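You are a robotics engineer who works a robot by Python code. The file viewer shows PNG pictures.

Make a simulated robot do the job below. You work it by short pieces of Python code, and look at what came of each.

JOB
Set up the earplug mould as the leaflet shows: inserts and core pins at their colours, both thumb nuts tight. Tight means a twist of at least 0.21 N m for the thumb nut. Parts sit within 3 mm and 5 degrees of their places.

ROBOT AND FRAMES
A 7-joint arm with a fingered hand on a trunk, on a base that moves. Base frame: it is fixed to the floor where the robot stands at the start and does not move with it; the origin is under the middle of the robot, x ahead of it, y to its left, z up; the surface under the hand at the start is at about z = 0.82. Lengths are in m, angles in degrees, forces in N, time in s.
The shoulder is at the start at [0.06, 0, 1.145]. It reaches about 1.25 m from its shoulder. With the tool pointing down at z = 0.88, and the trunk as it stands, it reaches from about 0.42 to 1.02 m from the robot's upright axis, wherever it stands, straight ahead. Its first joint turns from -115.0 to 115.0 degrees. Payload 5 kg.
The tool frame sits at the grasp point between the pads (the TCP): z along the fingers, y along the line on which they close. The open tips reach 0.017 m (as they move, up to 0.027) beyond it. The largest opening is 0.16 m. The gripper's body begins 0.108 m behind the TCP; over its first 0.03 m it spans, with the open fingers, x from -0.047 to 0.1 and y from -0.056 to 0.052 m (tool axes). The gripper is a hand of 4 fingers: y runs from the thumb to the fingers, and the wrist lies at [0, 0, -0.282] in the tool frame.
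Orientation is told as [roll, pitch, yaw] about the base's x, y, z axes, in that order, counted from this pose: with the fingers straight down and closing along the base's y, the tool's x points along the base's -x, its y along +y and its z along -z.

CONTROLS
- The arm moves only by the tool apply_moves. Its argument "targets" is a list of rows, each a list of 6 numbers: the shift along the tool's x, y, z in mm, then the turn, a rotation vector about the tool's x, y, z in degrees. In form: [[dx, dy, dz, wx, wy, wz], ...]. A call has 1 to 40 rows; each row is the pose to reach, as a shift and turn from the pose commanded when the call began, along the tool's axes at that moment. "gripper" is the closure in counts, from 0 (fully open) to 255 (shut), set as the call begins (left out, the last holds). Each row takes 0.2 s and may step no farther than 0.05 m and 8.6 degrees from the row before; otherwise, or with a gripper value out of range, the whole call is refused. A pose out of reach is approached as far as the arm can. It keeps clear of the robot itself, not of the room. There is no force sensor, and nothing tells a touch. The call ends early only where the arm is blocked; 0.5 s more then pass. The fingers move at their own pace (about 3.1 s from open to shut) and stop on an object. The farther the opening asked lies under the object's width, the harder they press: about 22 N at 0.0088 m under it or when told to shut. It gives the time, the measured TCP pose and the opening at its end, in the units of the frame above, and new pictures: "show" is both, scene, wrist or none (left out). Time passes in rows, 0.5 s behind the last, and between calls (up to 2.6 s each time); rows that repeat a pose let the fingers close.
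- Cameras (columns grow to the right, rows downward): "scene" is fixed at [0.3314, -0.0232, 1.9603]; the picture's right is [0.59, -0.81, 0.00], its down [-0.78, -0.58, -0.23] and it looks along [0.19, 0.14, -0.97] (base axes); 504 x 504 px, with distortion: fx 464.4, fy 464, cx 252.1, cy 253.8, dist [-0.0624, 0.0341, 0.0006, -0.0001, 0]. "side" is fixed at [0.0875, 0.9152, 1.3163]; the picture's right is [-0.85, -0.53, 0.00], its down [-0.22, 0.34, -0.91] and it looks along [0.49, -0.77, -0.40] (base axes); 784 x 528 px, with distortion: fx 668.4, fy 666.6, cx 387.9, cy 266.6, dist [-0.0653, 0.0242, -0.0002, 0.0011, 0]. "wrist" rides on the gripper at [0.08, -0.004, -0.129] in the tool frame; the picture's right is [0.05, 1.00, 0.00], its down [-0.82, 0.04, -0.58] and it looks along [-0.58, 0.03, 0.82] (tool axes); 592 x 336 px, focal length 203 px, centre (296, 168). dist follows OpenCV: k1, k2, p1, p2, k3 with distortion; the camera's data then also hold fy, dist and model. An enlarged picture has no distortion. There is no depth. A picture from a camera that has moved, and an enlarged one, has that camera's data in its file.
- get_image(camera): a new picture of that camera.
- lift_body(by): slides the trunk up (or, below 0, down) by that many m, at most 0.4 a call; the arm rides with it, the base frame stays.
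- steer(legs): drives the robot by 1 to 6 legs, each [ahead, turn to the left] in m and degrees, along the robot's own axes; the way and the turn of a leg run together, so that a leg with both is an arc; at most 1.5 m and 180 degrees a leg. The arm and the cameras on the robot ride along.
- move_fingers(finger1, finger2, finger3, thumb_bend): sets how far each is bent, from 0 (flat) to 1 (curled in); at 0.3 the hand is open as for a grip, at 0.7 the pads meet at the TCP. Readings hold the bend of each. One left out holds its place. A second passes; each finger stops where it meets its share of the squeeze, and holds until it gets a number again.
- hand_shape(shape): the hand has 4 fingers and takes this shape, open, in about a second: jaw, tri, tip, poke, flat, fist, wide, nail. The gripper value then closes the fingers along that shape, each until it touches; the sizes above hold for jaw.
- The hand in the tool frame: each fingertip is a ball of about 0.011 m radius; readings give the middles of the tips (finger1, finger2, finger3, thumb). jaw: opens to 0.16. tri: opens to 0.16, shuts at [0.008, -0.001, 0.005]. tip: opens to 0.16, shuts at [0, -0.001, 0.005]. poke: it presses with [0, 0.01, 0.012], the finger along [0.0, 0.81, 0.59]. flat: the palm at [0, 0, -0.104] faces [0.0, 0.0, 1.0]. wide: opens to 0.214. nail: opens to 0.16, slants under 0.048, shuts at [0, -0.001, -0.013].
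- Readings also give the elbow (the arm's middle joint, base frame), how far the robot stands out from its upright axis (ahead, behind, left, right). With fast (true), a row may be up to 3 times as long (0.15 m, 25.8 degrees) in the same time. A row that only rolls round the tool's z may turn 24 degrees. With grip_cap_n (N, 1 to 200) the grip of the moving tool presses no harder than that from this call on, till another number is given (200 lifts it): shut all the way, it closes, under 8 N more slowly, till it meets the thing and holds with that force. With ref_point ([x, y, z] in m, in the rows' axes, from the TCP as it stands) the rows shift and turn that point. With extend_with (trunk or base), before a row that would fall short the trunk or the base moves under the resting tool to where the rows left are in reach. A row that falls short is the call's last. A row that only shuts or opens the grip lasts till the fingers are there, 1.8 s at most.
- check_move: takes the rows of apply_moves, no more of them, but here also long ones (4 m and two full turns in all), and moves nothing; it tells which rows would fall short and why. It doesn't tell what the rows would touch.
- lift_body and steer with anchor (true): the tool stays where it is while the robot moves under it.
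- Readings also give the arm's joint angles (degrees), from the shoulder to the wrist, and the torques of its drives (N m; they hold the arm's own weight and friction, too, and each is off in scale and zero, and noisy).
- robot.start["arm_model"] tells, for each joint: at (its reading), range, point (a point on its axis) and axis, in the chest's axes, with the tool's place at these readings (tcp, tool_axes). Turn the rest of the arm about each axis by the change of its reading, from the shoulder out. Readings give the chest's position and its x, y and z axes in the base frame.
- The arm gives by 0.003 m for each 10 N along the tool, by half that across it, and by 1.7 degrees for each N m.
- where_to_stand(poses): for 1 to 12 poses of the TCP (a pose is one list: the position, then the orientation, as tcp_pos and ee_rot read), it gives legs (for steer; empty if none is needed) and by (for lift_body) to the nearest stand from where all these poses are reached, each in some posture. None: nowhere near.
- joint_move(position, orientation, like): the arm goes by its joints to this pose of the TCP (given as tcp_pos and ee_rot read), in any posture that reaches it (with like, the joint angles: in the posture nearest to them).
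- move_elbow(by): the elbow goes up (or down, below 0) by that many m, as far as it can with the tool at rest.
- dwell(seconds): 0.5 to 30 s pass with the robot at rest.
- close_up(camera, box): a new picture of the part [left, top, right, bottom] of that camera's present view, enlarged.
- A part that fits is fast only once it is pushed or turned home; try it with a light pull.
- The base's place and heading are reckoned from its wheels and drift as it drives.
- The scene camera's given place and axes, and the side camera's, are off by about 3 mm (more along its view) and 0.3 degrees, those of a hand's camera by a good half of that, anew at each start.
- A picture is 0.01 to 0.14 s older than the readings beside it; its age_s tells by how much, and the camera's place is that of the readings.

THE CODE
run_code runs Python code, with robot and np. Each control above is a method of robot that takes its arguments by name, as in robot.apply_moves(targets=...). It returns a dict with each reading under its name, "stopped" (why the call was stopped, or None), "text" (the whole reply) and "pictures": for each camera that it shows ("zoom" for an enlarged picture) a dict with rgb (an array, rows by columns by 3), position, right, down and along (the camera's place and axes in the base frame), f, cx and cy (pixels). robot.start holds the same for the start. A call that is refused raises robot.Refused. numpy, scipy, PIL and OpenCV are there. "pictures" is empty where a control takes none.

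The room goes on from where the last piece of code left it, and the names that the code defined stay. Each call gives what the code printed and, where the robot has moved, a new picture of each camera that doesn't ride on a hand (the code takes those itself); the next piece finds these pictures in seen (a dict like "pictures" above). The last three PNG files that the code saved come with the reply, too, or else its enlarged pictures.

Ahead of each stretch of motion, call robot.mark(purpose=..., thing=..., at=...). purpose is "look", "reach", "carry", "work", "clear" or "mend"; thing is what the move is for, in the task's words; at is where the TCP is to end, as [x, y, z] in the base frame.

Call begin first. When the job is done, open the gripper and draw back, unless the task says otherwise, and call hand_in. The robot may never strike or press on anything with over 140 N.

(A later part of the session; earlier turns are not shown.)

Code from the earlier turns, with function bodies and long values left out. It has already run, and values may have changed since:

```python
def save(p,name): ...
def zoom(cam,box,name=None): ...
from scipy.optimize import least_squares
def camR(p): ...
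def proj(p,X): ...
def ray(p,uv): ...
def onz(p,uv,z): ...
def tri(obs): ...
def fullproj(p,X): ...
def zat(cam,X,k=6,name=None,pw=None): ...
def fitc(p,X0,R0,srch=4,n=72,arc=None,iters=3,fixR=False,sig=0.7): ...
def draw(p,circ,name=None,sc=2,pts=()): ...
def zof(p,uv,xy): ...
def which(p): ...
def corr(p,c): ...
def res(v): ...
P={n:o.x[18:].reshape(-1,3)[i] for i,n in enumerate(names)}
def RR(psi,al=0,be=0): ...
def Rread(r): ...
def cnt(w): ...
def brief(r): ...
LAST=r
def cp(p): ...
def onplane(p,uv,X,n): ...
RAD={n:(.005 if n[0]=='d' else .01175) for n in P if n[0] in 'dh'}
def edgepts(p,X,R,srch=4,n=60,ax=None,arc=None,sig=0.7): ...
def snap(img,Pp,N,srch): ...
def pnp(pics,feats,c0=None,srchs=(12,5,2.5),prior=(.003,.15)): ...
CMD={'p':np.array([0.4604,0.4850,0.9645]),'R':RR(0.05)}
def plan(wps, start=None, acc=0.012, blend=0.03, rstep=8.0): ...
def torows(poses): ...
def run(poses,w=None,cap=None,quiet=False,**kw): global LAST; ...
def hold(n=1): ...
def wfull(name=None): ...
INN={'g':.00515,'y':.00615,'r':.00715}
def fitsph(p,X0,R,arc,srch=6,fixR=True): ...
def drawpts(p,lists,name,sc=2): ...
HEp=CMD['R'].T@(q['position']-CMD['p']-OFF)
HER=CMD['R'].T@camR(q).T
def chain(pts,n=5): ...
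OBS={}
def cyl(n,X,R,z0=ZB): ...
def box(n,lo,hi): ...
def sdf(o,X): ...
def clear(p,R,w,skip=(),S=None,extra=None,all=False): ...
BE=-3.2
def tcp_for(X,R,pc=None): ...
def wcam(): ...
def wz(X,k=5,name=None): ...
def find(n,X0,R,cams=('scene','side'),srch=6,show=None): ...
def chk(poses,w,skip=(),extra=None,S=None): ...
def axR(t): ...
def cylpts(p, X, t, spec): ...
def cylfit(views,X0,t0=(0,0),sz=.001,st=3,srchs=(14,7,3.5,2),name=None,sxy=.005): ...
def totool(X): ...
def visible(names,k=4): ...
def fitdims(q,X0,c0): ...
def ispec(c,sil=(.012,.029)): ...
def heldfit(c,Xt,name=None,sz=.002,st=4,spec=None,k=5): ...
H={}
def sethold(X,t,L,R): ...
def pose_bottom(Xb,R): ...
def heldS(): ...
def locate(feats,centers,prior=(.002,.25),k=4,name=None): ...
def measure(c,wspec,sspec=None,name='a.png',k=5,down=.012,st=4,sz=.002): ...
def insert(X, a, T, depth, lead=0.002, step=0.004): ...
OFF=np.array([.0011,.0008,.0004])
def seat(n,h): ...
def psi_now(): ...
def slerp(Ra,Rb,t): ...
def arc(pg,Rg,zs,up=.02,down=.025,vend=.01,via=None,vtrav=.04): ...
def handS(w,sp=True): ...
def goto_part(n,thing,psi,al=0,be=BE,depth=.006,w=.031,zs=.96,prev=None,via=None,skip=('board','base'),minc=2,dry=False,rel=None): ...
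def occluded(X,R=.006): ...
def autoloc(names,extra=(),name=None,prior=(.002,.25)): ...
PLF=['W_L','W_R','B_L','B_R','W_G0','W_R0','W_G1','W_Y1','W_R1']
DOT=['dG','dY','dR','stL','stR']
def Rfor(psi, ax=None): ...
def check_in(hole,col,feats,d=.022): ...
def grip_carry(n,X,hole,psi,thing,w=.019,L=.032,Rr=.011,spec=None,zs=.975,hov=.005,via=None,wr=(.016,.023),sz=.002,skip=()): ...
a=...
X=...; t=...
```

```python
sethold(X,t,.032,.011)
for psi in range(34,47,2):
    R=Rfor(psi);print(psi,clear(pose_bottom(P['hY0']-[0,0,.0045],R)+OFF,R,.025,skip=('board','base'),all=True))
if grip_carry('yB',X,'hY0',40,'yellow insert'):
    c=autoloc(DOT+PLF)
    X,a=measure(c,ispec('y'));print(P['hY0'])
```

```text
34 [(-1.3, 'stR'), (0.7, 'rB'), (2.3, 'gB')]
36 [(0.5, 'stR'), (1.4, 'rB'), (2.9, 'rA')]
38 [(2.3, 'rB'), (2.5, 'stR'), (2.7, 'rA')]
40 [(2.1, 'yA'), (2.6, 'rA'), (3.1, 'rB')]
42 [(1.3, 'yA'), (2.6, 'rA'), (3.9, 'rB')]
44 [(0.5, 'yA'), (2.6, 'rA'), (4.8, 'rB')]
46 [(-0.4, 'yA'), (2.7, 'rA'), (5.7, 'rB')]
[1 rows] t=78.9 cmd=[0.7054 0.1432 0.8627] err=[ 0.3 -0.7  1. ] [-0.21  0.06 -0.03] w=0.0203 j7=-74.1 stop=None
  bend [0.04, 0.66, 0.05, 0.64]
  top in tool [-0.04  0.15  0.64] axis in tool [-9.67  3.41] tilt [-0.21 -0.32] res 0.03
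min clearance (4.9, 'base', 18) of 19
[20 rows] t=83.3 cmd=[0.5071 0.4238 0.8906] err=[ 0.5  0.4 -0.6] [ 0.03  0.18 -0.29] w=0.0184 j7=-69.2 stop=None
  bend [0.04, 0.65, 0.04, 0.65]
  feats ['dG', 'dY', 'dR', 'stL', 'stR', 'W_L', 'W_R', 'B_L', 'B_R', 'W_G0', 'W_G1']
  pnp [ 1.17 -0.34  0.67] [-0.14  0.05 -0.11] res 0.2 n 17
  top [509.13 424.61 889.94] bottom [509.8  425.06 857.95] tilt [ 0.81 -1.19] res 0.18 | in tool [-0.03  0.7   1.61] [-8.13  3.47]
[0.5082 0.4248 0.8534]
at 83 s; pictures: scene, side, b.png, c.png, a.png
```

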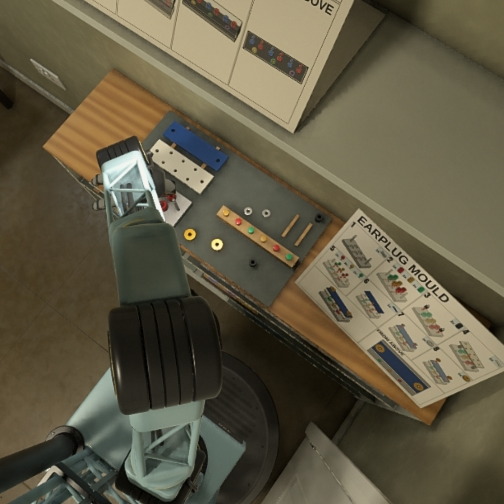

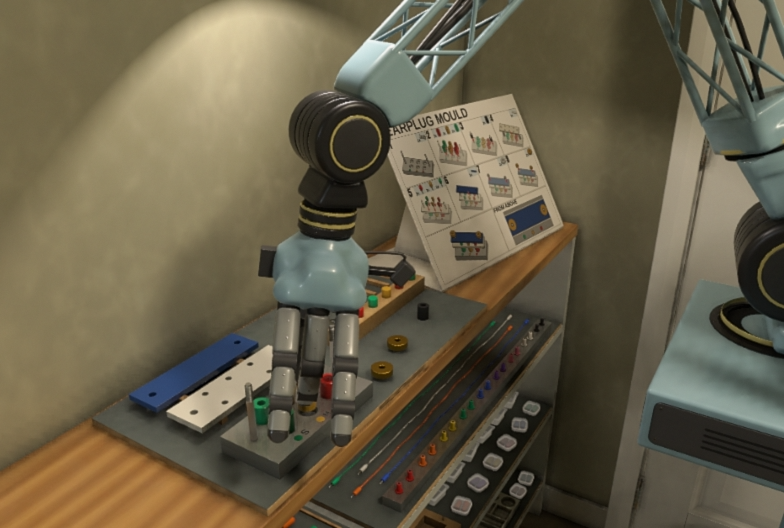

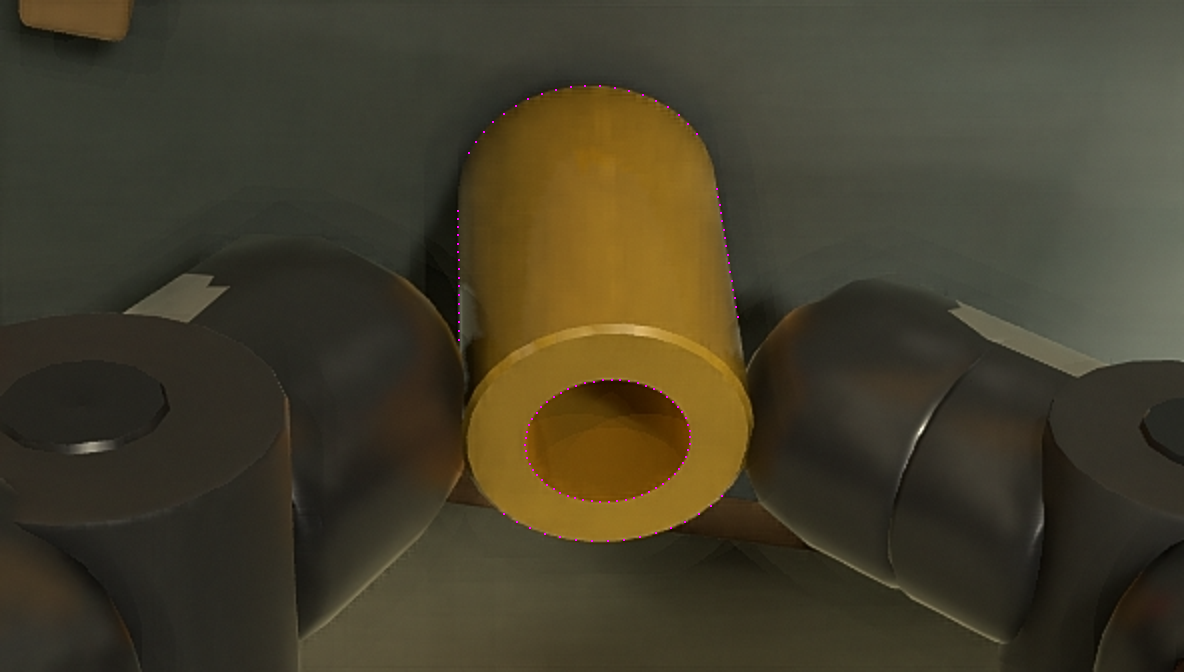

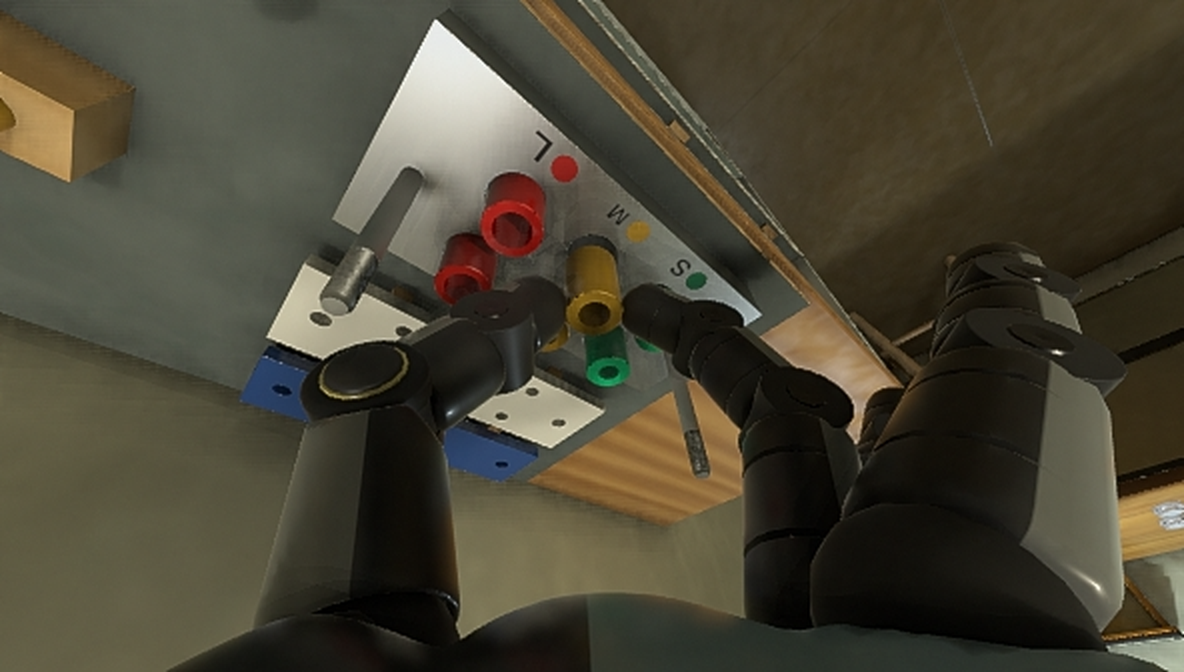

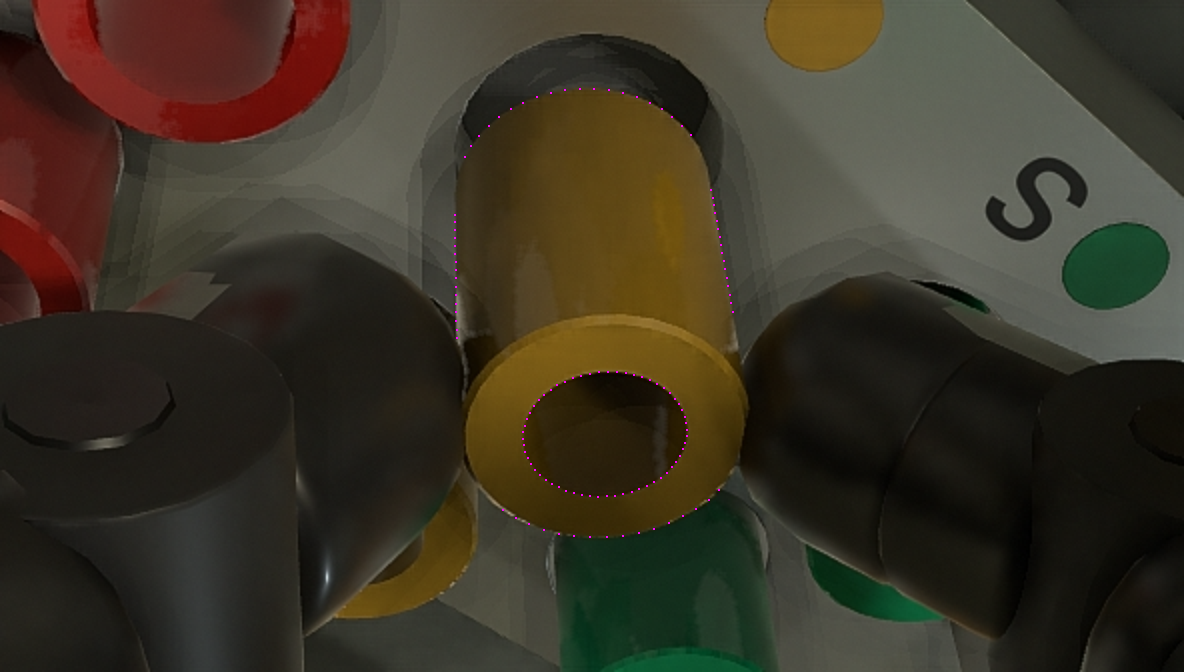

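```python
r=run(insert(X,a,P['hY0'],.006))
def kspec(c='k'): return [('ring',.0047,0,(0,354)),('ring',.009,.0003,(130,230)),('sil',.009,.011,.020),('ring',.009,.0217,(-60,60))]
if check_in('hY0','y',DOT+PLF):
    seat('yB','hY0')
    print([(psi,clear(tcp_for(P['kA']-[0,0,.0045],RR(psi,0,BE)),RR(psi,0,BE),.027,skip=('kA',),all=True)) for psi in range(10,31,5)])
    if goto_part('kA','black spacer',18,depth=.0045,prev='yellow insert',zs=.965,w=.0265,minc=-1):
        X,t,p=heldfit('k',totool(P['kA']),'b.png',st=.5,spec=kspec(),sz=.0005);print('grip pt',totool(X-[0,0,.0045])*1e3)
        for n in ['gA','gB','yA','yB','rA','rB']:
            ob,ims=find(n,P[n],INN[n[0]],cams=('side','scene'),srch=6);print(tri(ob)[0])
        zat('side',P['hY0'],k=5,name='c.png')
```

```text
[5 rows] t=84.5 cmd=[0.5062 0.424  0.8802] err=[ 0.6  0.5 -1.1] [ 0.16 -0.03 -0.18] w=0.0184 j7=-68.8 stop=None
  feats ['dY', 'dR', 'stL', 'stR', 'W_L', 'W_R', 'B_L', 'B_R', 'W_G0', 'W_G1']
  pnp [ 1.36 -0.33  0.39] [-0.04 -0.15 -0.1 ] res 0.19 n 16
  top [508.79 425.06 879.42] bottom [508.98 425.14 847.42] tilt [ 0.14 -0.33] res 0.19 | in tool [-0.08  0.7   1.73] [-7.99  3.54]
  in hole: True [ 0.8  0.3 -6. ]
[(10, [(0.1, 'board'), (4.7, 'n2'), (18.8, 'rack')]), (15, [(-0.2, 'n2'), (0.1, 'board'), (21.6, 'rack')]), (20, [(-0.8, 'n2'), (0.1, 'board'), (19.0, 'rack')]), (25, [(-0.8, 'n2'), (0.1, 'board'), (16.4, 'rack')]), (30, [(-0.8, 'n2'), (0.1, 'board'), (14.0, 'rack')])]
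min clearance (2.0, 'yB', 0) of 20
[1 rows] t=85.7 cmd=[0.5062 0.424  0.8802] err=[ 0.7  0.3 -0.7] [ 0.22 -0.11 -0.08] w=0.0252 j7=-68.8 stop=None
[20 rows] t=90.0 cmd=[0.5255 0.1208 0.8538] err=[ 0.2  0.7 -1.7] [-0.1  -0.03  0.  ] w=0.0249 j7=-84.9 stop=None
  top in tool [0.39 0.   2.41] axis in tool [-0.62  3.  ] tilt [-0.    0.65] res 0.3
grip pt [ 0.3893 -0.2501  6.898 ]
  gA side [541.584  465.6623 875.7886] 5.14 0.02
  gA scene [541.6028 465.3965 875.7886] 5.14 0.01
[0.5417 0.4655 0.8756]
  gB side [508.8811 465.3684 875.7367] 5.15 0.01
  gB scene [508.8934 465.1738 875.7367] 5.11 0.01
[0.5089 0.4652 0.8756]
  yA side [541.1076 425.2721 875.7484] 6.14 0.0
  yA scene [541.1074 425.1267 875.7484] 6.13 0.0
[0.5412 0.4252 0.8757]
  yB side [508.5002 425.1453 875.7323] 6.13 0.01
  yB scene [508.5551 424.9784 875.7323] 6.1 0.01
[0.5086 0.425  0.8756]
  rA side [540.9795 385.192  875.75  ] 7.13 0.02
  rA scene [540.9558 385.2359 875.75  ] 7.1 0.08
[0.541  0.3852 0.8758]
  rB side [507.7909 385.1155 875.7342] 7.13 0.02
  rB scene [507.7882 384.9997 875.7342] 7.1 0.01
[0.5078 0.385  0.8757]
at 90 s; pictures: scene, side, a.png, b.png, c.png
```

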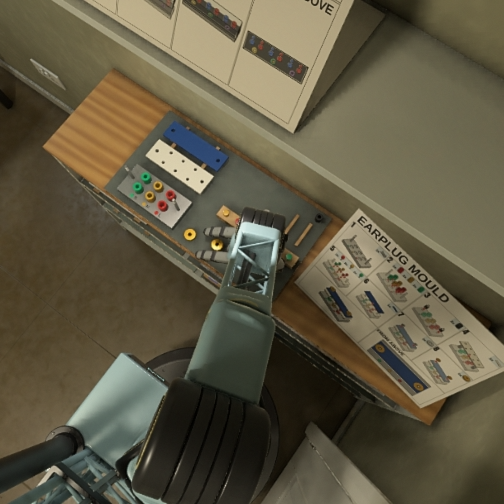

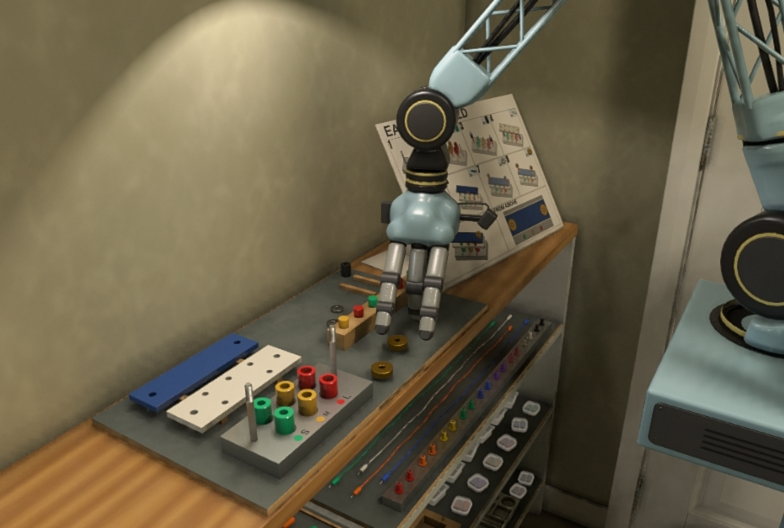

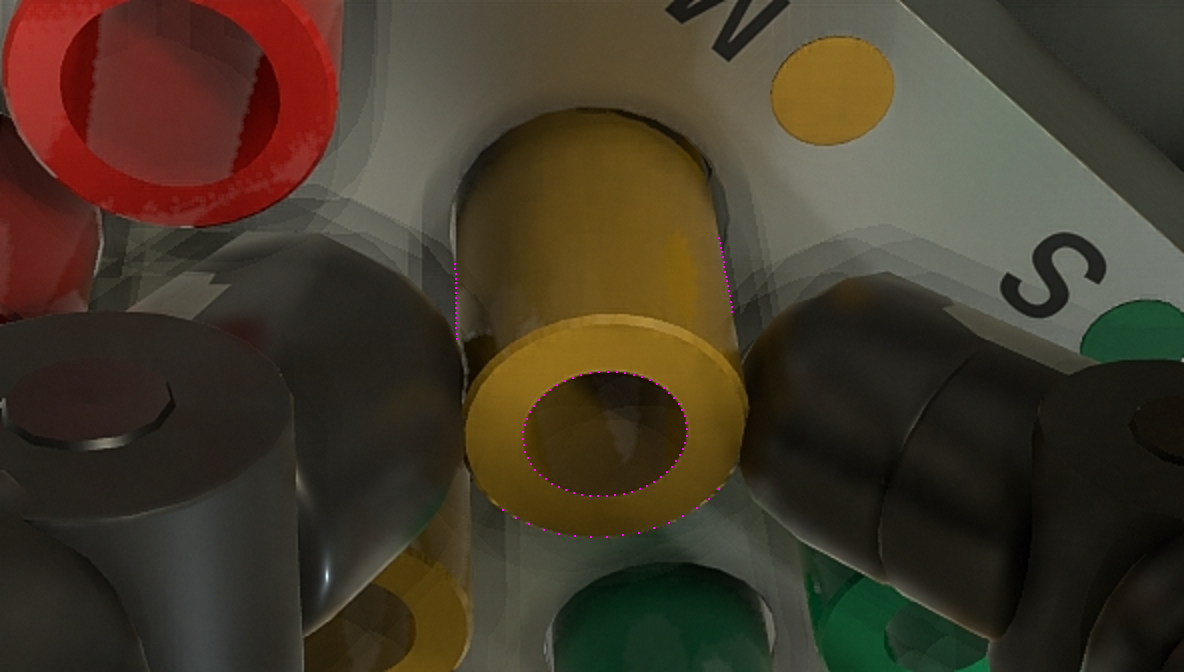

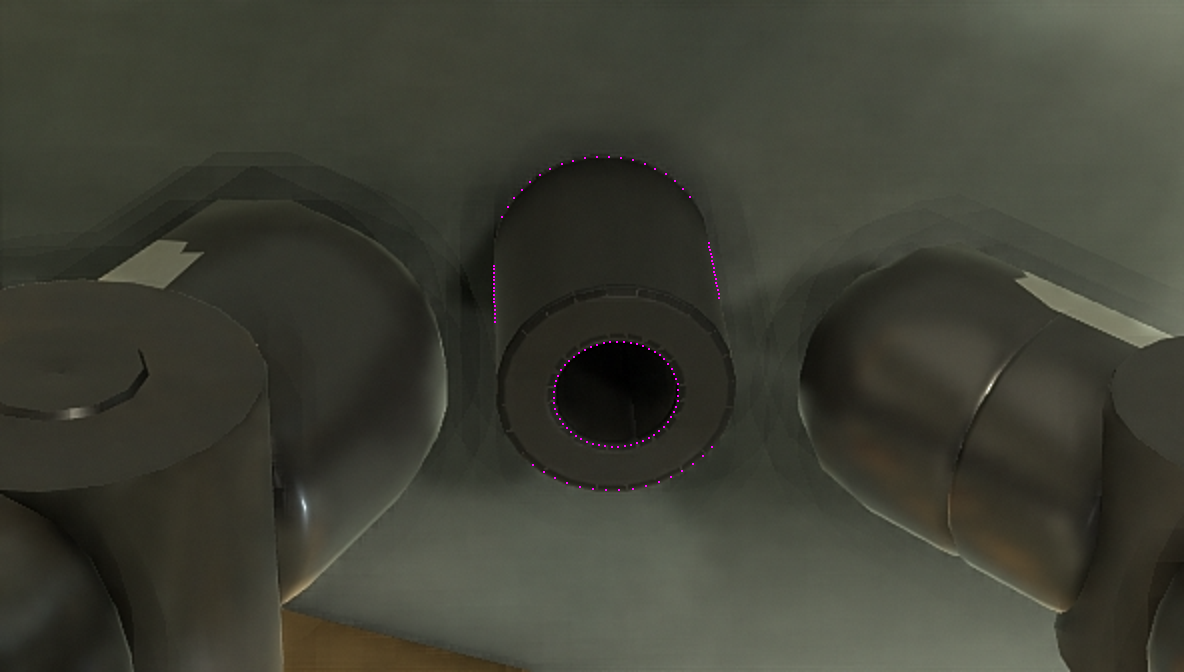

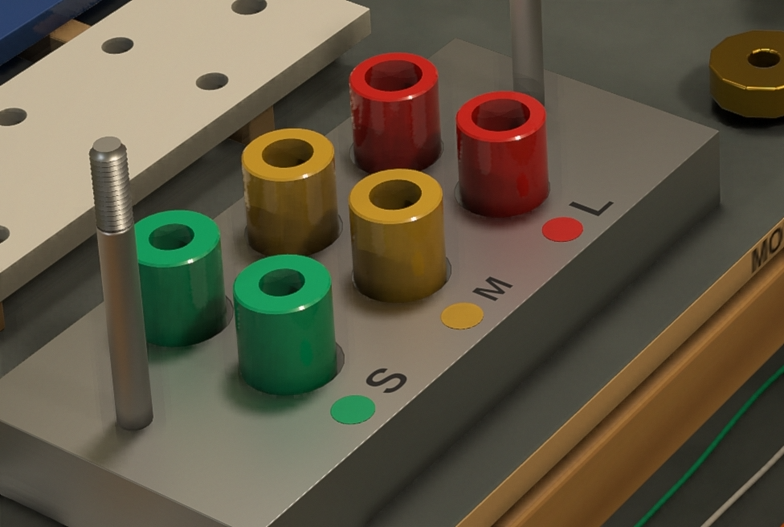

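```python
wfull('c.png')
for n in P:
    if n[0]=='p':RAD[n]=.0073
RAD.update(n1=.0046,n2=.0046)
print([(n,fullproj(wcam(),P[n]).round()*2) for n in visible([n for n in RAD])])
c=autoloc([n for n in RAD if n[0] in 'pnw'],name='b.png')
q=corr(wz(P['kA']-[0,0,.01]),c)
def fitd(q,X0,v,sp):
    v=np.array(v,float)
    for sr in(8,4,2):
        X=np.r_[v[:2],X0[2]];Q,T=cylpts(q,X,(0,0),sp(v));A=proj(q,Q);T=proj(q,Q+1e-5*T)-A;T/=np.linalg.norm(T,axis=1)[:,None];N=np.c_[T[:,1],-T[:,0]];E,wt=snap(q['_g'],A,N,sr)
        s=least_squares(lambda v:wt*np.sum((proj(q,cylpts(q,np.r_[v[:2],X0[2]],(0,0),sp(v))[0])-E)*N,1),v,loss='cauchy',f_scale=.7,x_scale=1e-3);v=s.x
    drawpts(q,[proj(q,cylpts(q,np.r_[v[:2],X0[2]],(0,0),sp(v))[0])],'a.png')
    return v*1e3,np.median(abs(s.fun))
print(fitd(q,P['kA'],np.r_[P['kA'][:2],.0047,.009,.0005,.0215],lambda v:[('ring',v[2],.0003,(0,354)),('ring',v[3],v[4],(110,250)),('sil',v[3],.006,.020),('ring',v[3],v[5],(-70,70))]),P['kA'])
print('top in tool',(HEp+HER@camR(q)@(P['kA']-q['position']))*1e3)
```

```text
[('dR', array([1136.,  398.])), ('hY0', array([1130.,  440.])), ('hR0', array([1082.,  426.])), ('hG1', array([1112.,  488.])), ('hY1', array([1070.,  476.])), ('hR1', array([1024.,  466.])), ('W_L', array([1026.,  556.])), ('W_R', array([872., 528.])), ('B_L', array([950., 598.])), ('B_R', array([806., 578.])), ('W_G0', array([1016.,  538.])), ('W_R0', array([932., 522.])), ('W_G1', array([974., 560.])), ('W_Y1', array([936., 554.])), ('W_R1', array([892., 548.])), ('gA', array([1156.,  524.])), ('rA', array([1064.,  502.])), ('rB', array([1132.,  462.])), ('yA', array([1112.,  512.])), ('w1', array([668., 478.])), ('w2', array([590., 490.])), ('pY1', array([788., 500.])), ('pR1', array([720., 488.])), ('pG1', array([648., 474.])), ('pY2', array([566.,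 458.])), ('pR2', array([476., 442.])), ('pG2', array([374., 422.])), ('n1', array([968., 348.])), ('n2', array([814., 340.]))]
  feats ['w1', 'w2', 'pR1', 'pG1', 'pY2', 'pR2', 'n2']
  pnp [ 0.81 -0.43  1.28] [-0.27 -0.13  0.04] res 0.26 n 9
(array([526.845 , 120.4478,   4.5553,   8.9929,   0.4523,  22.005 ]), np.float64(0.20406434656188763)) [0.5268 0.1209 0.8539]
top in tool [0.7126 0.456  1.6474]
at 90 s; pictures: c.png, b.png, a.png
```

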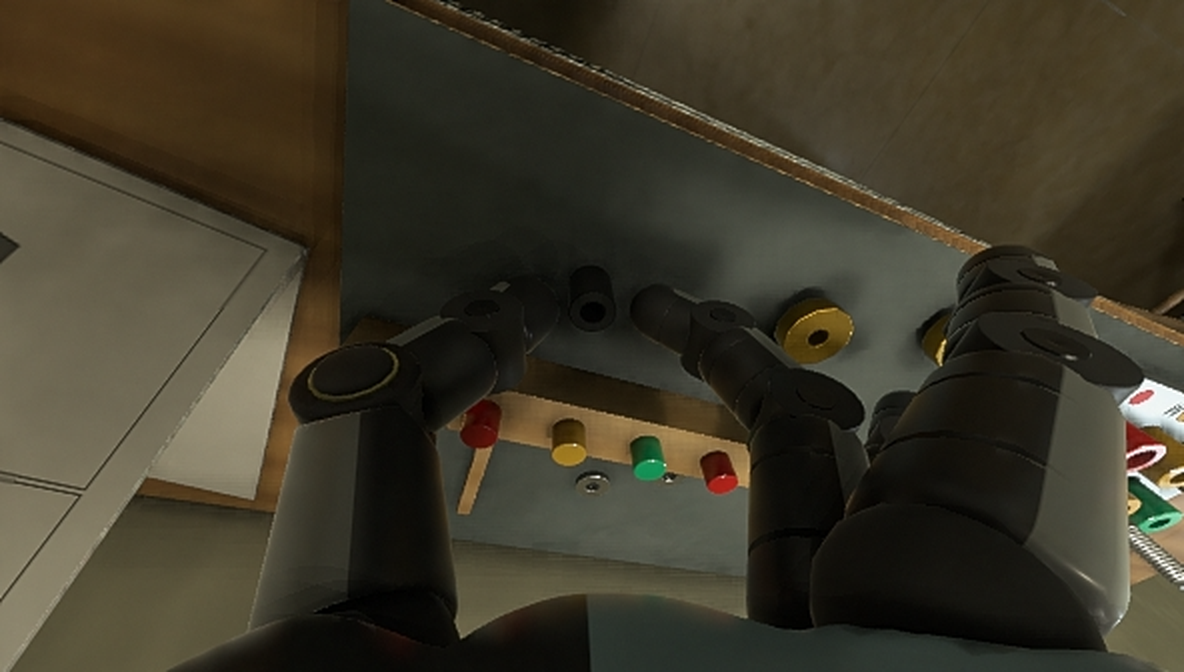

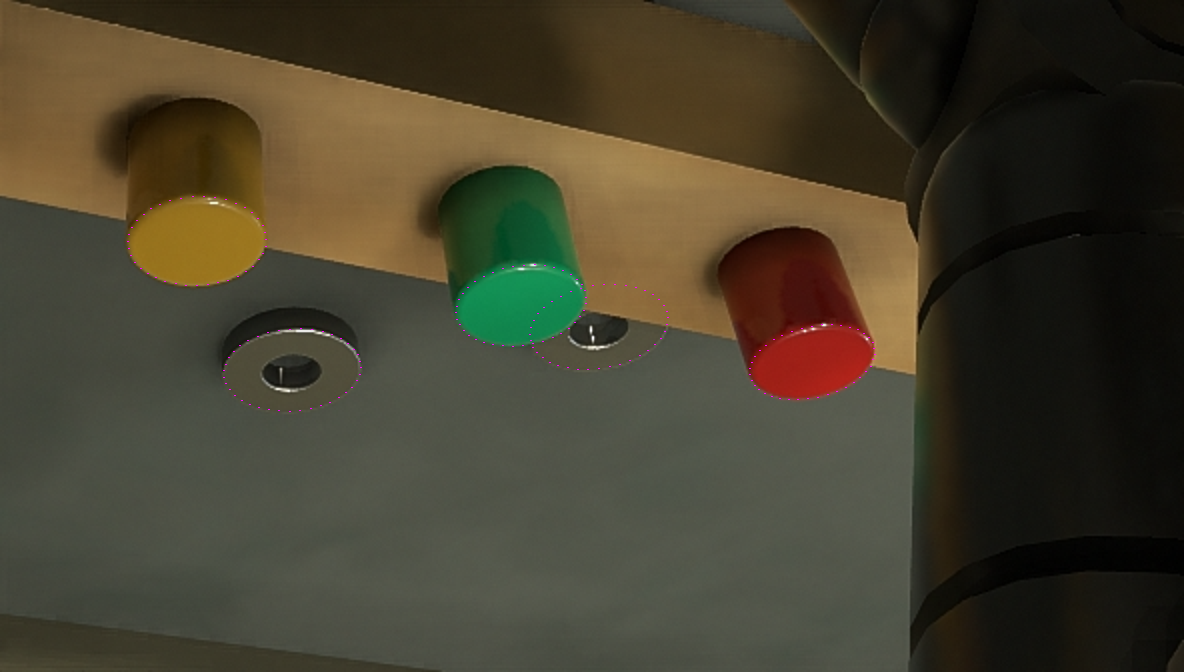

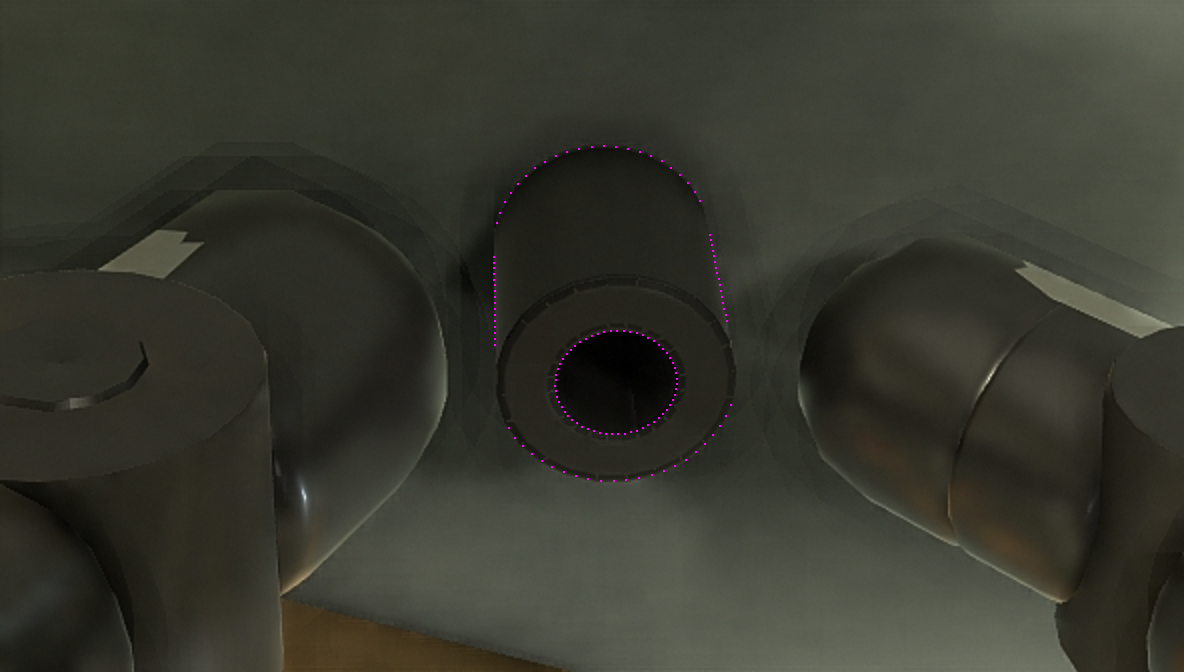

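```python
def kspec(c='k'): return [('ring',.00456,.0003,(0,354)),('ring',.009,.00045,(125,235)),('sil',.009,.010,.020),('ring',.009,.022,(-65,65))]
X,t,p=heldfit('k',np.array([.0004,0,.0016]),None,st=.5,spec=kspec(),sz=.0005)
sethold(X,t,.022,.009)
for psi in range(50,101,10):
    R=Rfor(psi);print(psi,clear(pose_bottom(np.r_[P['stL'][:2],.857],R)+OFF,R,.026,skip=('board','base'),all=True))
if grip_carry('kA',X,'stL',70,'black spacer',w=.014,L=.022,Rr=.009,spec=kspec(),wr=(.012,.019),zs=.975,hov=.005,sz=.0007):
    c=autoloc(DOT+PLF)
    X,a=measure(c,kspec(),down=.008,sz=.001);print(P['stL'])
```

```text
top in tool [0.73 0.02 1.77] axis in tool [-0.11  3.02] tilt [0.14 0.16] res 0.2
50 [(-4.5, 'gA'), (8.9, 'stL'), (17.4, 'gB')]
60 [(-0.5, 'gA'), (8.9, 'stL'), (21.3, 'gB')]
70 [(4.0, 'gA'), (8.9, 'stL'), (22.0, 'gB')]
80 [(8.4, 'gA'), (8.9, 'stL'), (18.4, 'gB')]
90 [(8.9, 'stL'), (12.6, 'gA'), (14.5, 'gB')]
100 [(8.9, 'stL'), (10.5, 'gB'), (16.7, 'gA')]
[1 rows] t=91.1 cmd=[0.5255 0.1208 0.8538] err=[ 0.1  0.5 -1.4] [-0.03 -0.22 -0.1 ] w=0.0162 j7=-84.9 stop=None
  bend [0.04, 0.67, 0.04, 0.66]
  top in tool [0.7  0.92 0.7 ] axis in tool [0.32 2.96] tilt [ 0.33 -0.23] res 0.22
min clearance (5.0, 'stL', 18) of 19
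[20 rows] t=95.6 cmd=[0.5243 0.4984 0.9533] err=[0.8 0.4 0.1] [ 0.04  0.03 -0.22] w=0.0132 j7=-94.6 stop=None
  bend [0.05, 0.66, 0.05, 0.67]
  feats ['dG', 'dY', 'W_L', 'B_L', 'B_R', 'W_G0', 'W_R0', 'W_G1', 'W_Y1', 'W_R1']
  pnp [ 1.49 -0.62  0.14] [ 0.01 -0.09 -0.02] res 0.2 n 17
  top [525.81 498.02 953.13] bottom [526.08 498.14 931.13] tilt [ 0.31 -0.7 ] res 0.19 | in tool [1.03 0.98 0.82] [0.81 3.43]
[0.5243 0.4989 0.9261]
at 96 s; pictures: scene, side, b.png, c.png, a.png
```

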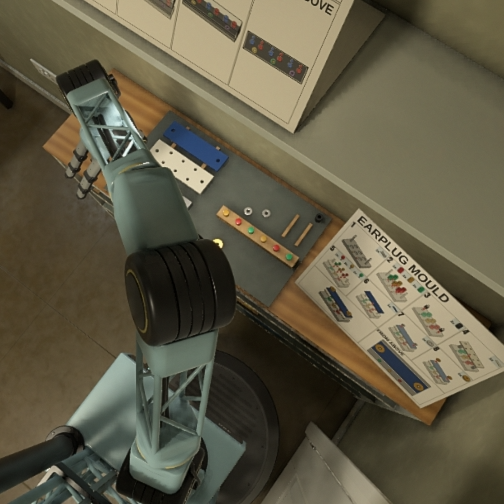

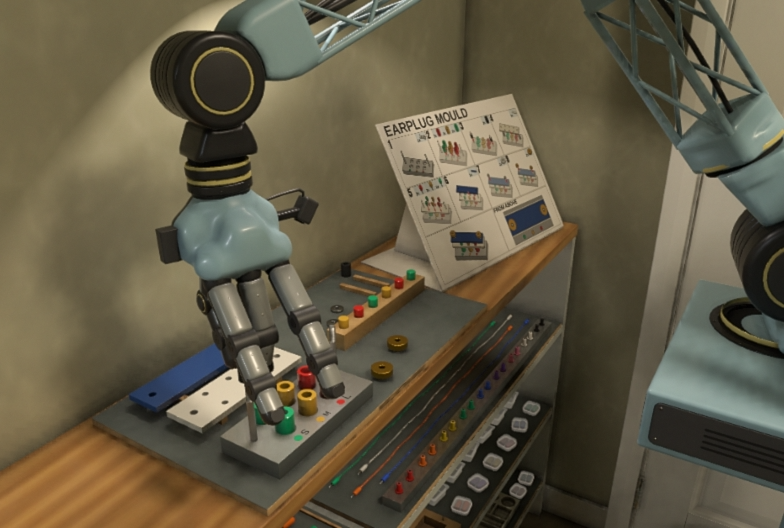

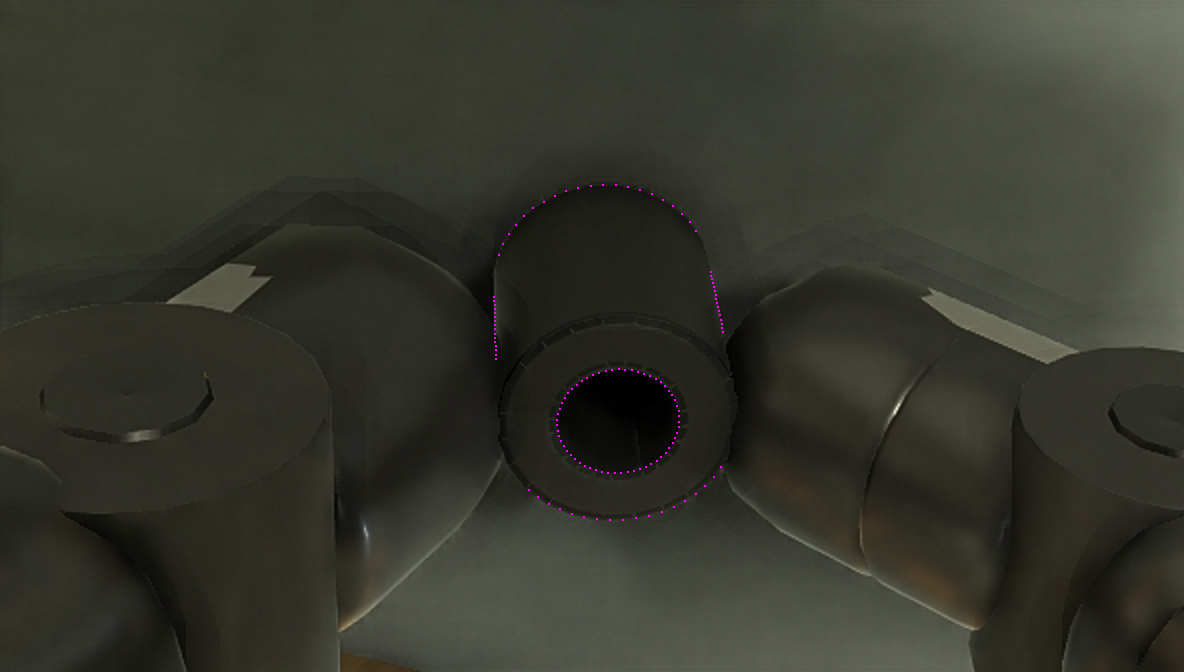

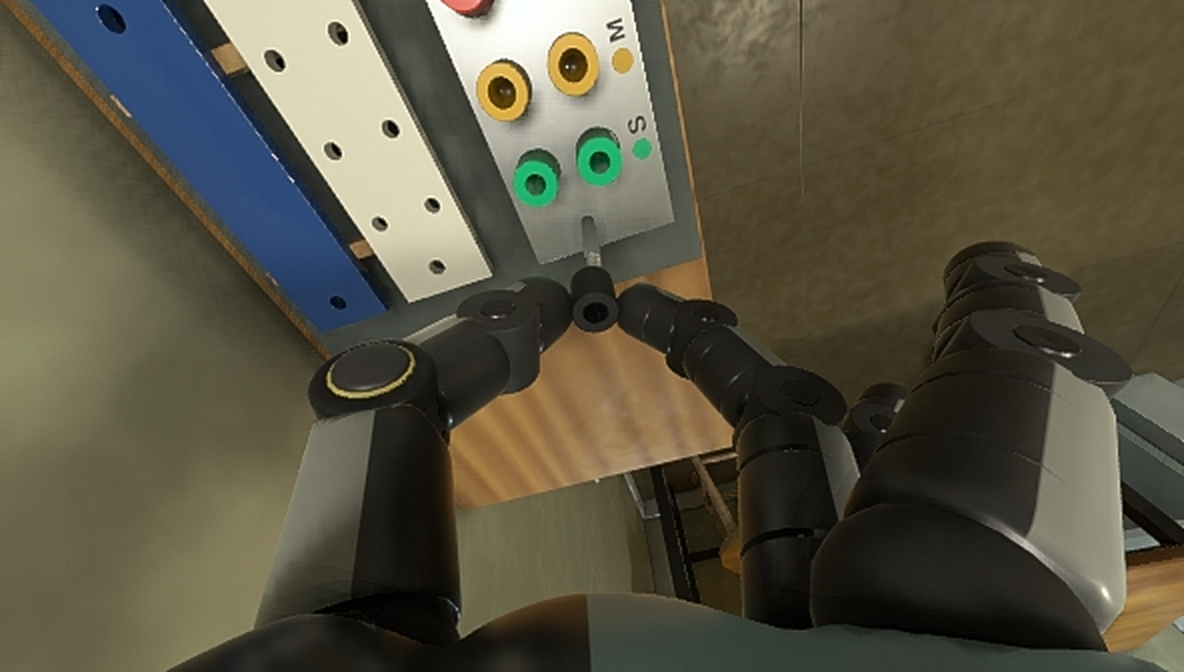

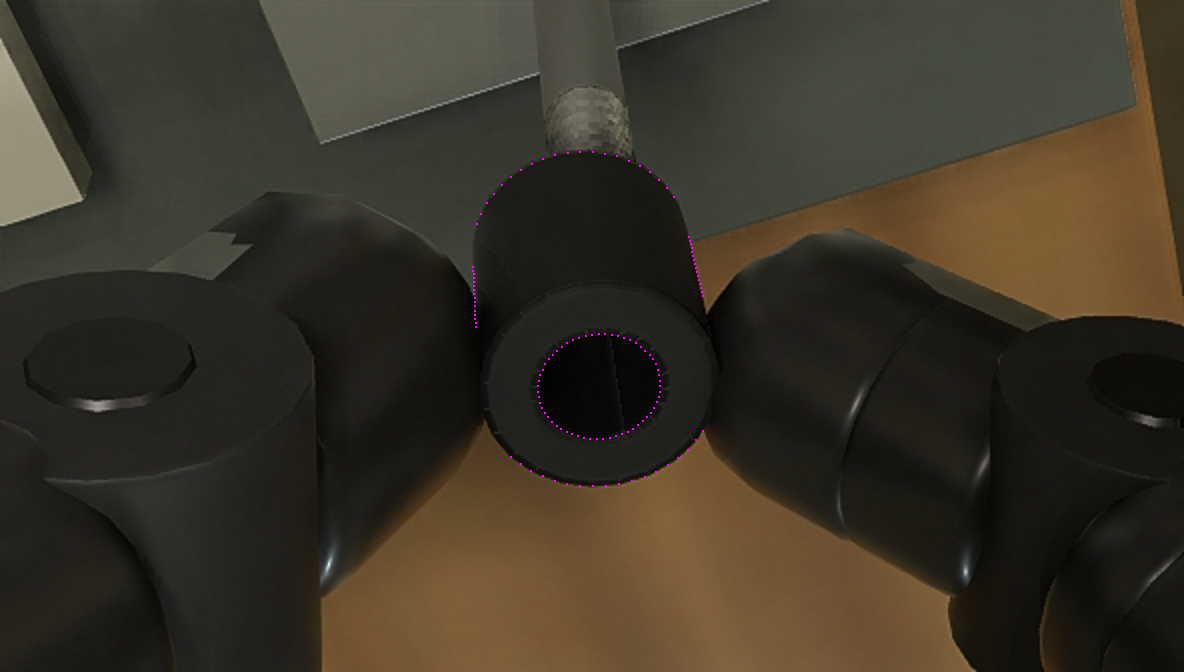

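```python
r=run(insert(X,a,P['stL'],.010))
c=autoloc(DOT+PLF)
X,a=measure(c,kspec(),down=.008,sz=.001);print(P['stL'])
```

```text
[6 rows] t=97.1 cmd=[0.5228 0.4993 0.9382] err=[ 0.9  0.8 -0.8] [ 0.11 -0.16 -0.12] w=0.0132 j7=-94.1 stop=None
  feats ['dG', 'dY', 'W_L', 'B_L', 'B_R', 'W_G0', 'W_R0', 'W_G1', 'W_Y1', 'W_R1']
  pnp [ 0.83 -0.06  0.41] [ 0.01 -0.37 -0.05] res 0.2 n 19
  top [524.25 499.5  938.31] bottom [524.34 499.52 916.31] tilt [ 0.05 -0.23] res 0.2 | in tool [0.97 0.99 0.91] [0.85 3.37]
[0.5243 0.4989 0.9261]
at 97 s; pictures: scene, side, a.png
```

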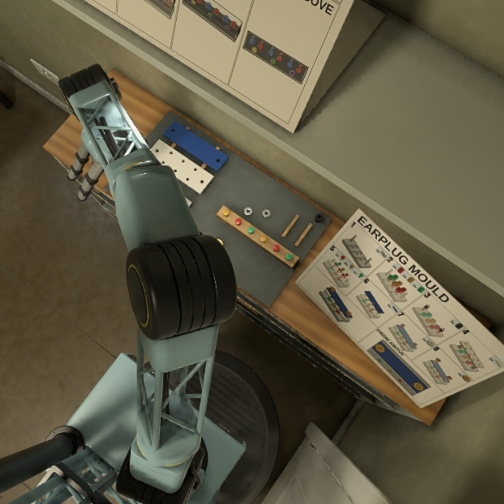

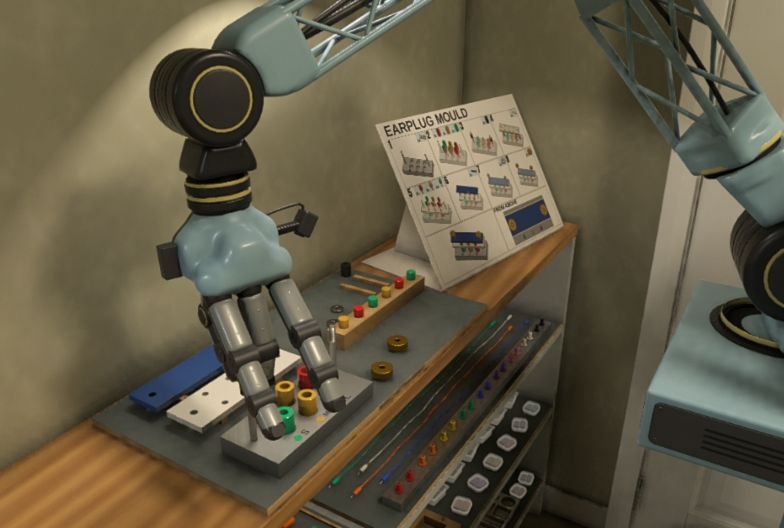

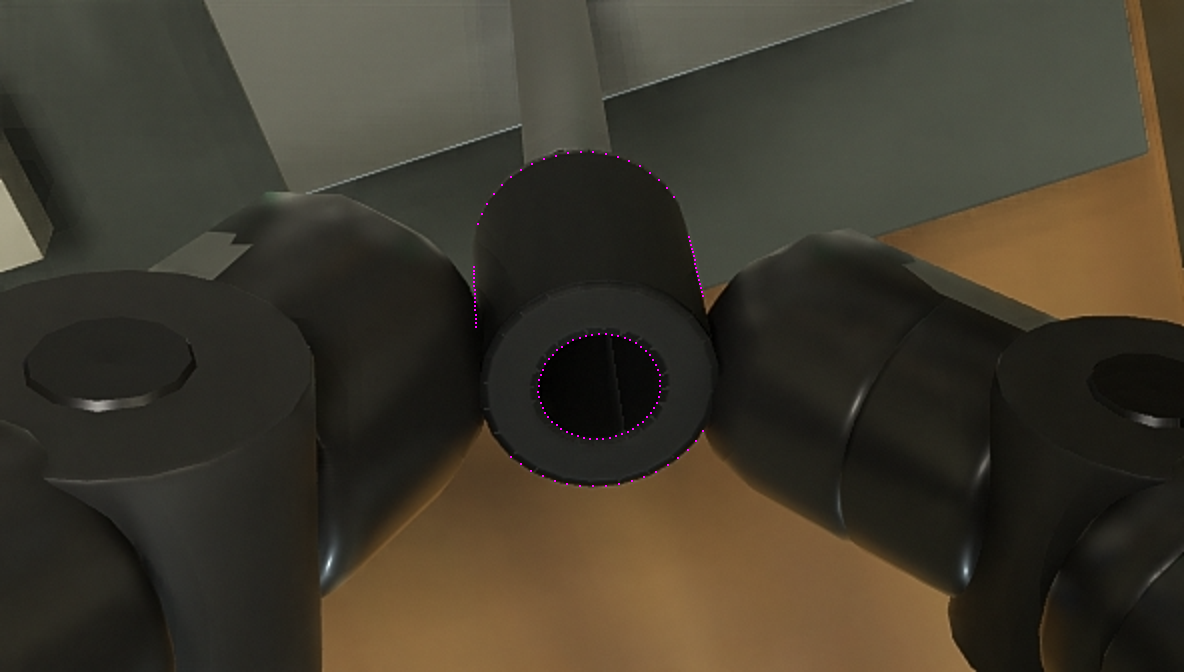

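```python
r=run(plan([(CMD['p']+[0,-.0005,-.058],CMD['R'],.010)],acc=.005))
c=autoloc(DOT+PLF)
X,a=measure(c,kspec(),down=.008,sz=.001)
res_=[]
for psi in range(-15,16,3):
    for al in range(6,31,3):
        for be in (-3.2,0,3):
            R=RR(psi,al,be);cl=clear(tcp_for(P['kB']-[0,0,.004],R),R,.026,skip=('kB','board'),all=True,S=handS(.026,False));res_.append((cl[0][0],psi,al,be,cl))
for be in (-3.2,0,3):
    for x in sorted([x for x in res_ if x[3]==be],reverse=True)[:4]:print(x)
```

```text
[8 rows] t=98.9 cmd=[0.5228 0.4988 0.8802] err=[ 0.4  0.4 -0.4] [ 0.11 -0.16 -0.12] w=0.0131 j7=-92.5 stop=None
  feats ['dG', 'dY', 'stL', 'B_L', 'W_G0', 'W_R0', 'W_G1', 'W_Y1', 'W_R1']
  pnp [ 0.8  -0.33  1.37] [-0.08 -0.37 -0.04] res 0.27 n 11
  top [524.22 498.45 881.22] bottom [524.41 498.55 859.22] tilt [ 0.27 -0.49] res 0.1 | in tool [1.04 0.96 0.84] [1.23 3.5 ]
(0.7, -3, 30, -3.2, [(0.7, 'leaflet'), (5.0, 'wall'), (19.8, 'w2')])
(0.6, -3, 27, -3.2, [(0.6, 'leaflet'), (3.0, 'wall'), (21.5, 'w2')])
(0.5, 0, 12, -3.2, [(0.5, 'wall'), (1.6, 'leaflet'), (22.8, 'dow3')])
(0.3, -3, 24, -3.2, [(0.3, 'leaflet'), (1.1, 'wall'), (22.4, 'dow3')])
(5.6, 3, 12, 0, [(5.6, 'wall'), (7.0, 'leaflet'), (18.8, 'w2')])
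(5.2, 6, 12, 0, [(5.2, 'leaflet'), (11.3, 'wall'), (15.9, 'w2')])
(4.6, 3, 15, 0, [(4.6, 'leaflet'), (6.9, 'wall'), (16.9, 'w2')])
(4.6, 0, 24, 0, [(4.6, 'leaflet'), (4.7, 'wall'), (16.3, 'w2')])
(10.6, 6, 12, 3, [(10.6, 'w2'), (10.9, 'wall'), (12.1, 'leaflet')])
(9.0, 6, 15, 3, [(9.0, 'w2'), (9.5, 'leaflet'), (11.9, 'wall')])
(8.4, 9, 12, 3, [(8.4, 'w2'), (10.0, 'leaflet'), (11.0, 'wall')])
(8.3, 3, 24, 3, [(8.3, 'leaflet'), (8.7, 'wall'), (9.3, 'w2')])
at 99 s; pictures: scene, side, a.png
```

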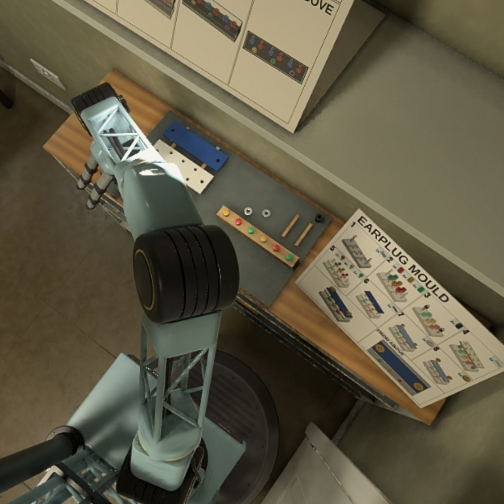

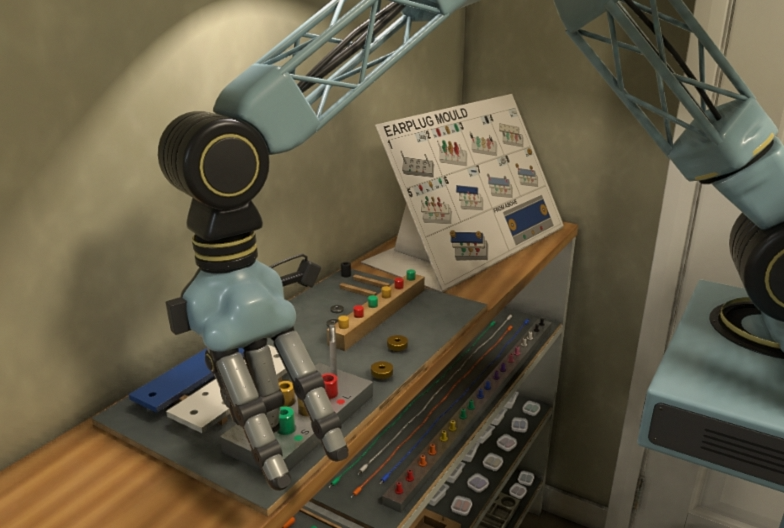

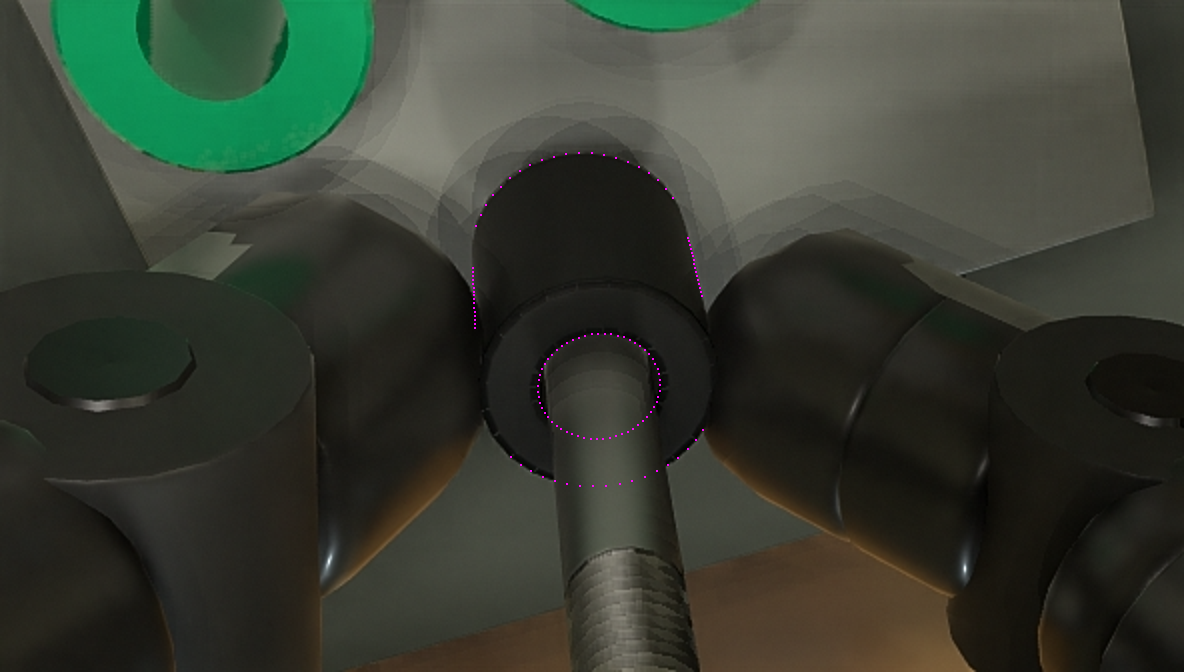

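```python
P['kA']=np.r_[P['stL'][:2],.8755];cyl('kA',P['kA'],.009)
Rg=RR(5.5,12.5,1.5);pg=tcp_for(P['kB']-[0,0,.005],Rg)-OFF
R_=CMD['R'];p0=CMD['p']
ps=plan([(p0+[0,0,.055],R_,.02,.01),(p0+[0,0,.09],slerp(R_,Rg,.05),.03,.03),([.675,.16,.95],slerp(R_,Rg,.9),.04,.05),(pg+[-.004,.006,.035],Rg,.028,.015),(pg+[0,0,.012],Rg,.012,.005),(pg,Rg,.008)],acc=.009)
m=chk(ps,.026,skip=('board','base','kB','kA','gA'),S=handS(.026,False))
print([clear(p+OFF,R,.026,skip=('board',),S=handS(.026,False)) for p,R in ps])
print(robot.check_move(targets=torows(ps))['text'])
if m>4:
    robot.mark(purpose='clear',thing='black spacer',at=list(CMD['p']));run(hold(1),w=.027)
    robot.mark(purpose='reach',thing='black spacer',at=list(pg));run(ps);brief(LAST)
    X,t,p=heldfit('k',totool(P['kB']),'b.png',st=.5,spec=kspec(),sz=.0005);print('grip pt',totool(X-[0,0,.005])*1e3)
    zat('side',P['kB']+[0,0,.12],k=2.2,name='c.png')
```

```text
min clearance (7.9, 'leaflet', 22) of 25
[(3.7, 'kA'), (8.1, 'stL'), (8.1, 'stL'), (8.8, 'stL'), (24.9, 'stL'), (26.8, 'stL'), (41.0, 'stL'), (54.7, 'stL'), (44.0, 'stL'), (49.2, 'stR'), (40.9, 'stR'), (28.3, 'stR'), (41.1, 'stR'), (59.2, 'wall'), (54.0, 'wall'), (45.1, 'wall'), (37.3, 'wall'), (30.4, 'wall'), (24.2, 'wall'), (19.0, 'wall'), (14.4, 'leaflet'), (9.9, 'leaflet'), (5.1, 'kB'), (3.0, 'kB'), (3.0, 'kB')]
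every row is in reach
fingertips at the last pose, as now bent (base frame): [[0.674, 0.173, 0.856], [0.716, 0.072, 0.846], [0.733, 0.175, 0.865], [0.719, 0.035, 0.849]]
[1 rows] t=100.2 cmd=[0.5228 0.4988 0.8802] err=[ 0.3  0.3 -0.2] [-0.02 -0.22 -0.12] w=0.025 j7=-92.5 stop=None
[25 rows] t=105.6 cmd=[0.7163 0.0548 0.8532] err=[ 0.2 -0.4 -0.2] [0.08 0.21 0.22] w=0.0253 j7=-71.1 stop=None
t 105.6 tcp [0.7165, 0.0544, 0.853] rot [-1.4, -12.3, 5.7] w 0.0253 stop None
  j [14.4, 26.7, 24.5, 111.3, -22.6, 33.6, -71.1] el [0.3143, -0.0462, 1.4222] tq [1.34, -28.12, 1.5, -11.12, -0.05, -0.46, 0.49]
  tips [[0.0297, 0.125, -0.0149], [-0.0005, 0.0236, 0.0065], [-0.03, 0.1242, -0.0148], [0.0002, -0.0268, 0.0044]] bend [0.01, 0.63, 0.02, 0.64]
  top in tool [-0.56 -0.89  0.39] axis in tool [-12.65  -1.47] tilt [-0.01  0.26] res 0.22
grip pt [ 0.524  -0.7603  5.2677]
at 106 s; pictures: scene, side, b.png, c.png
```

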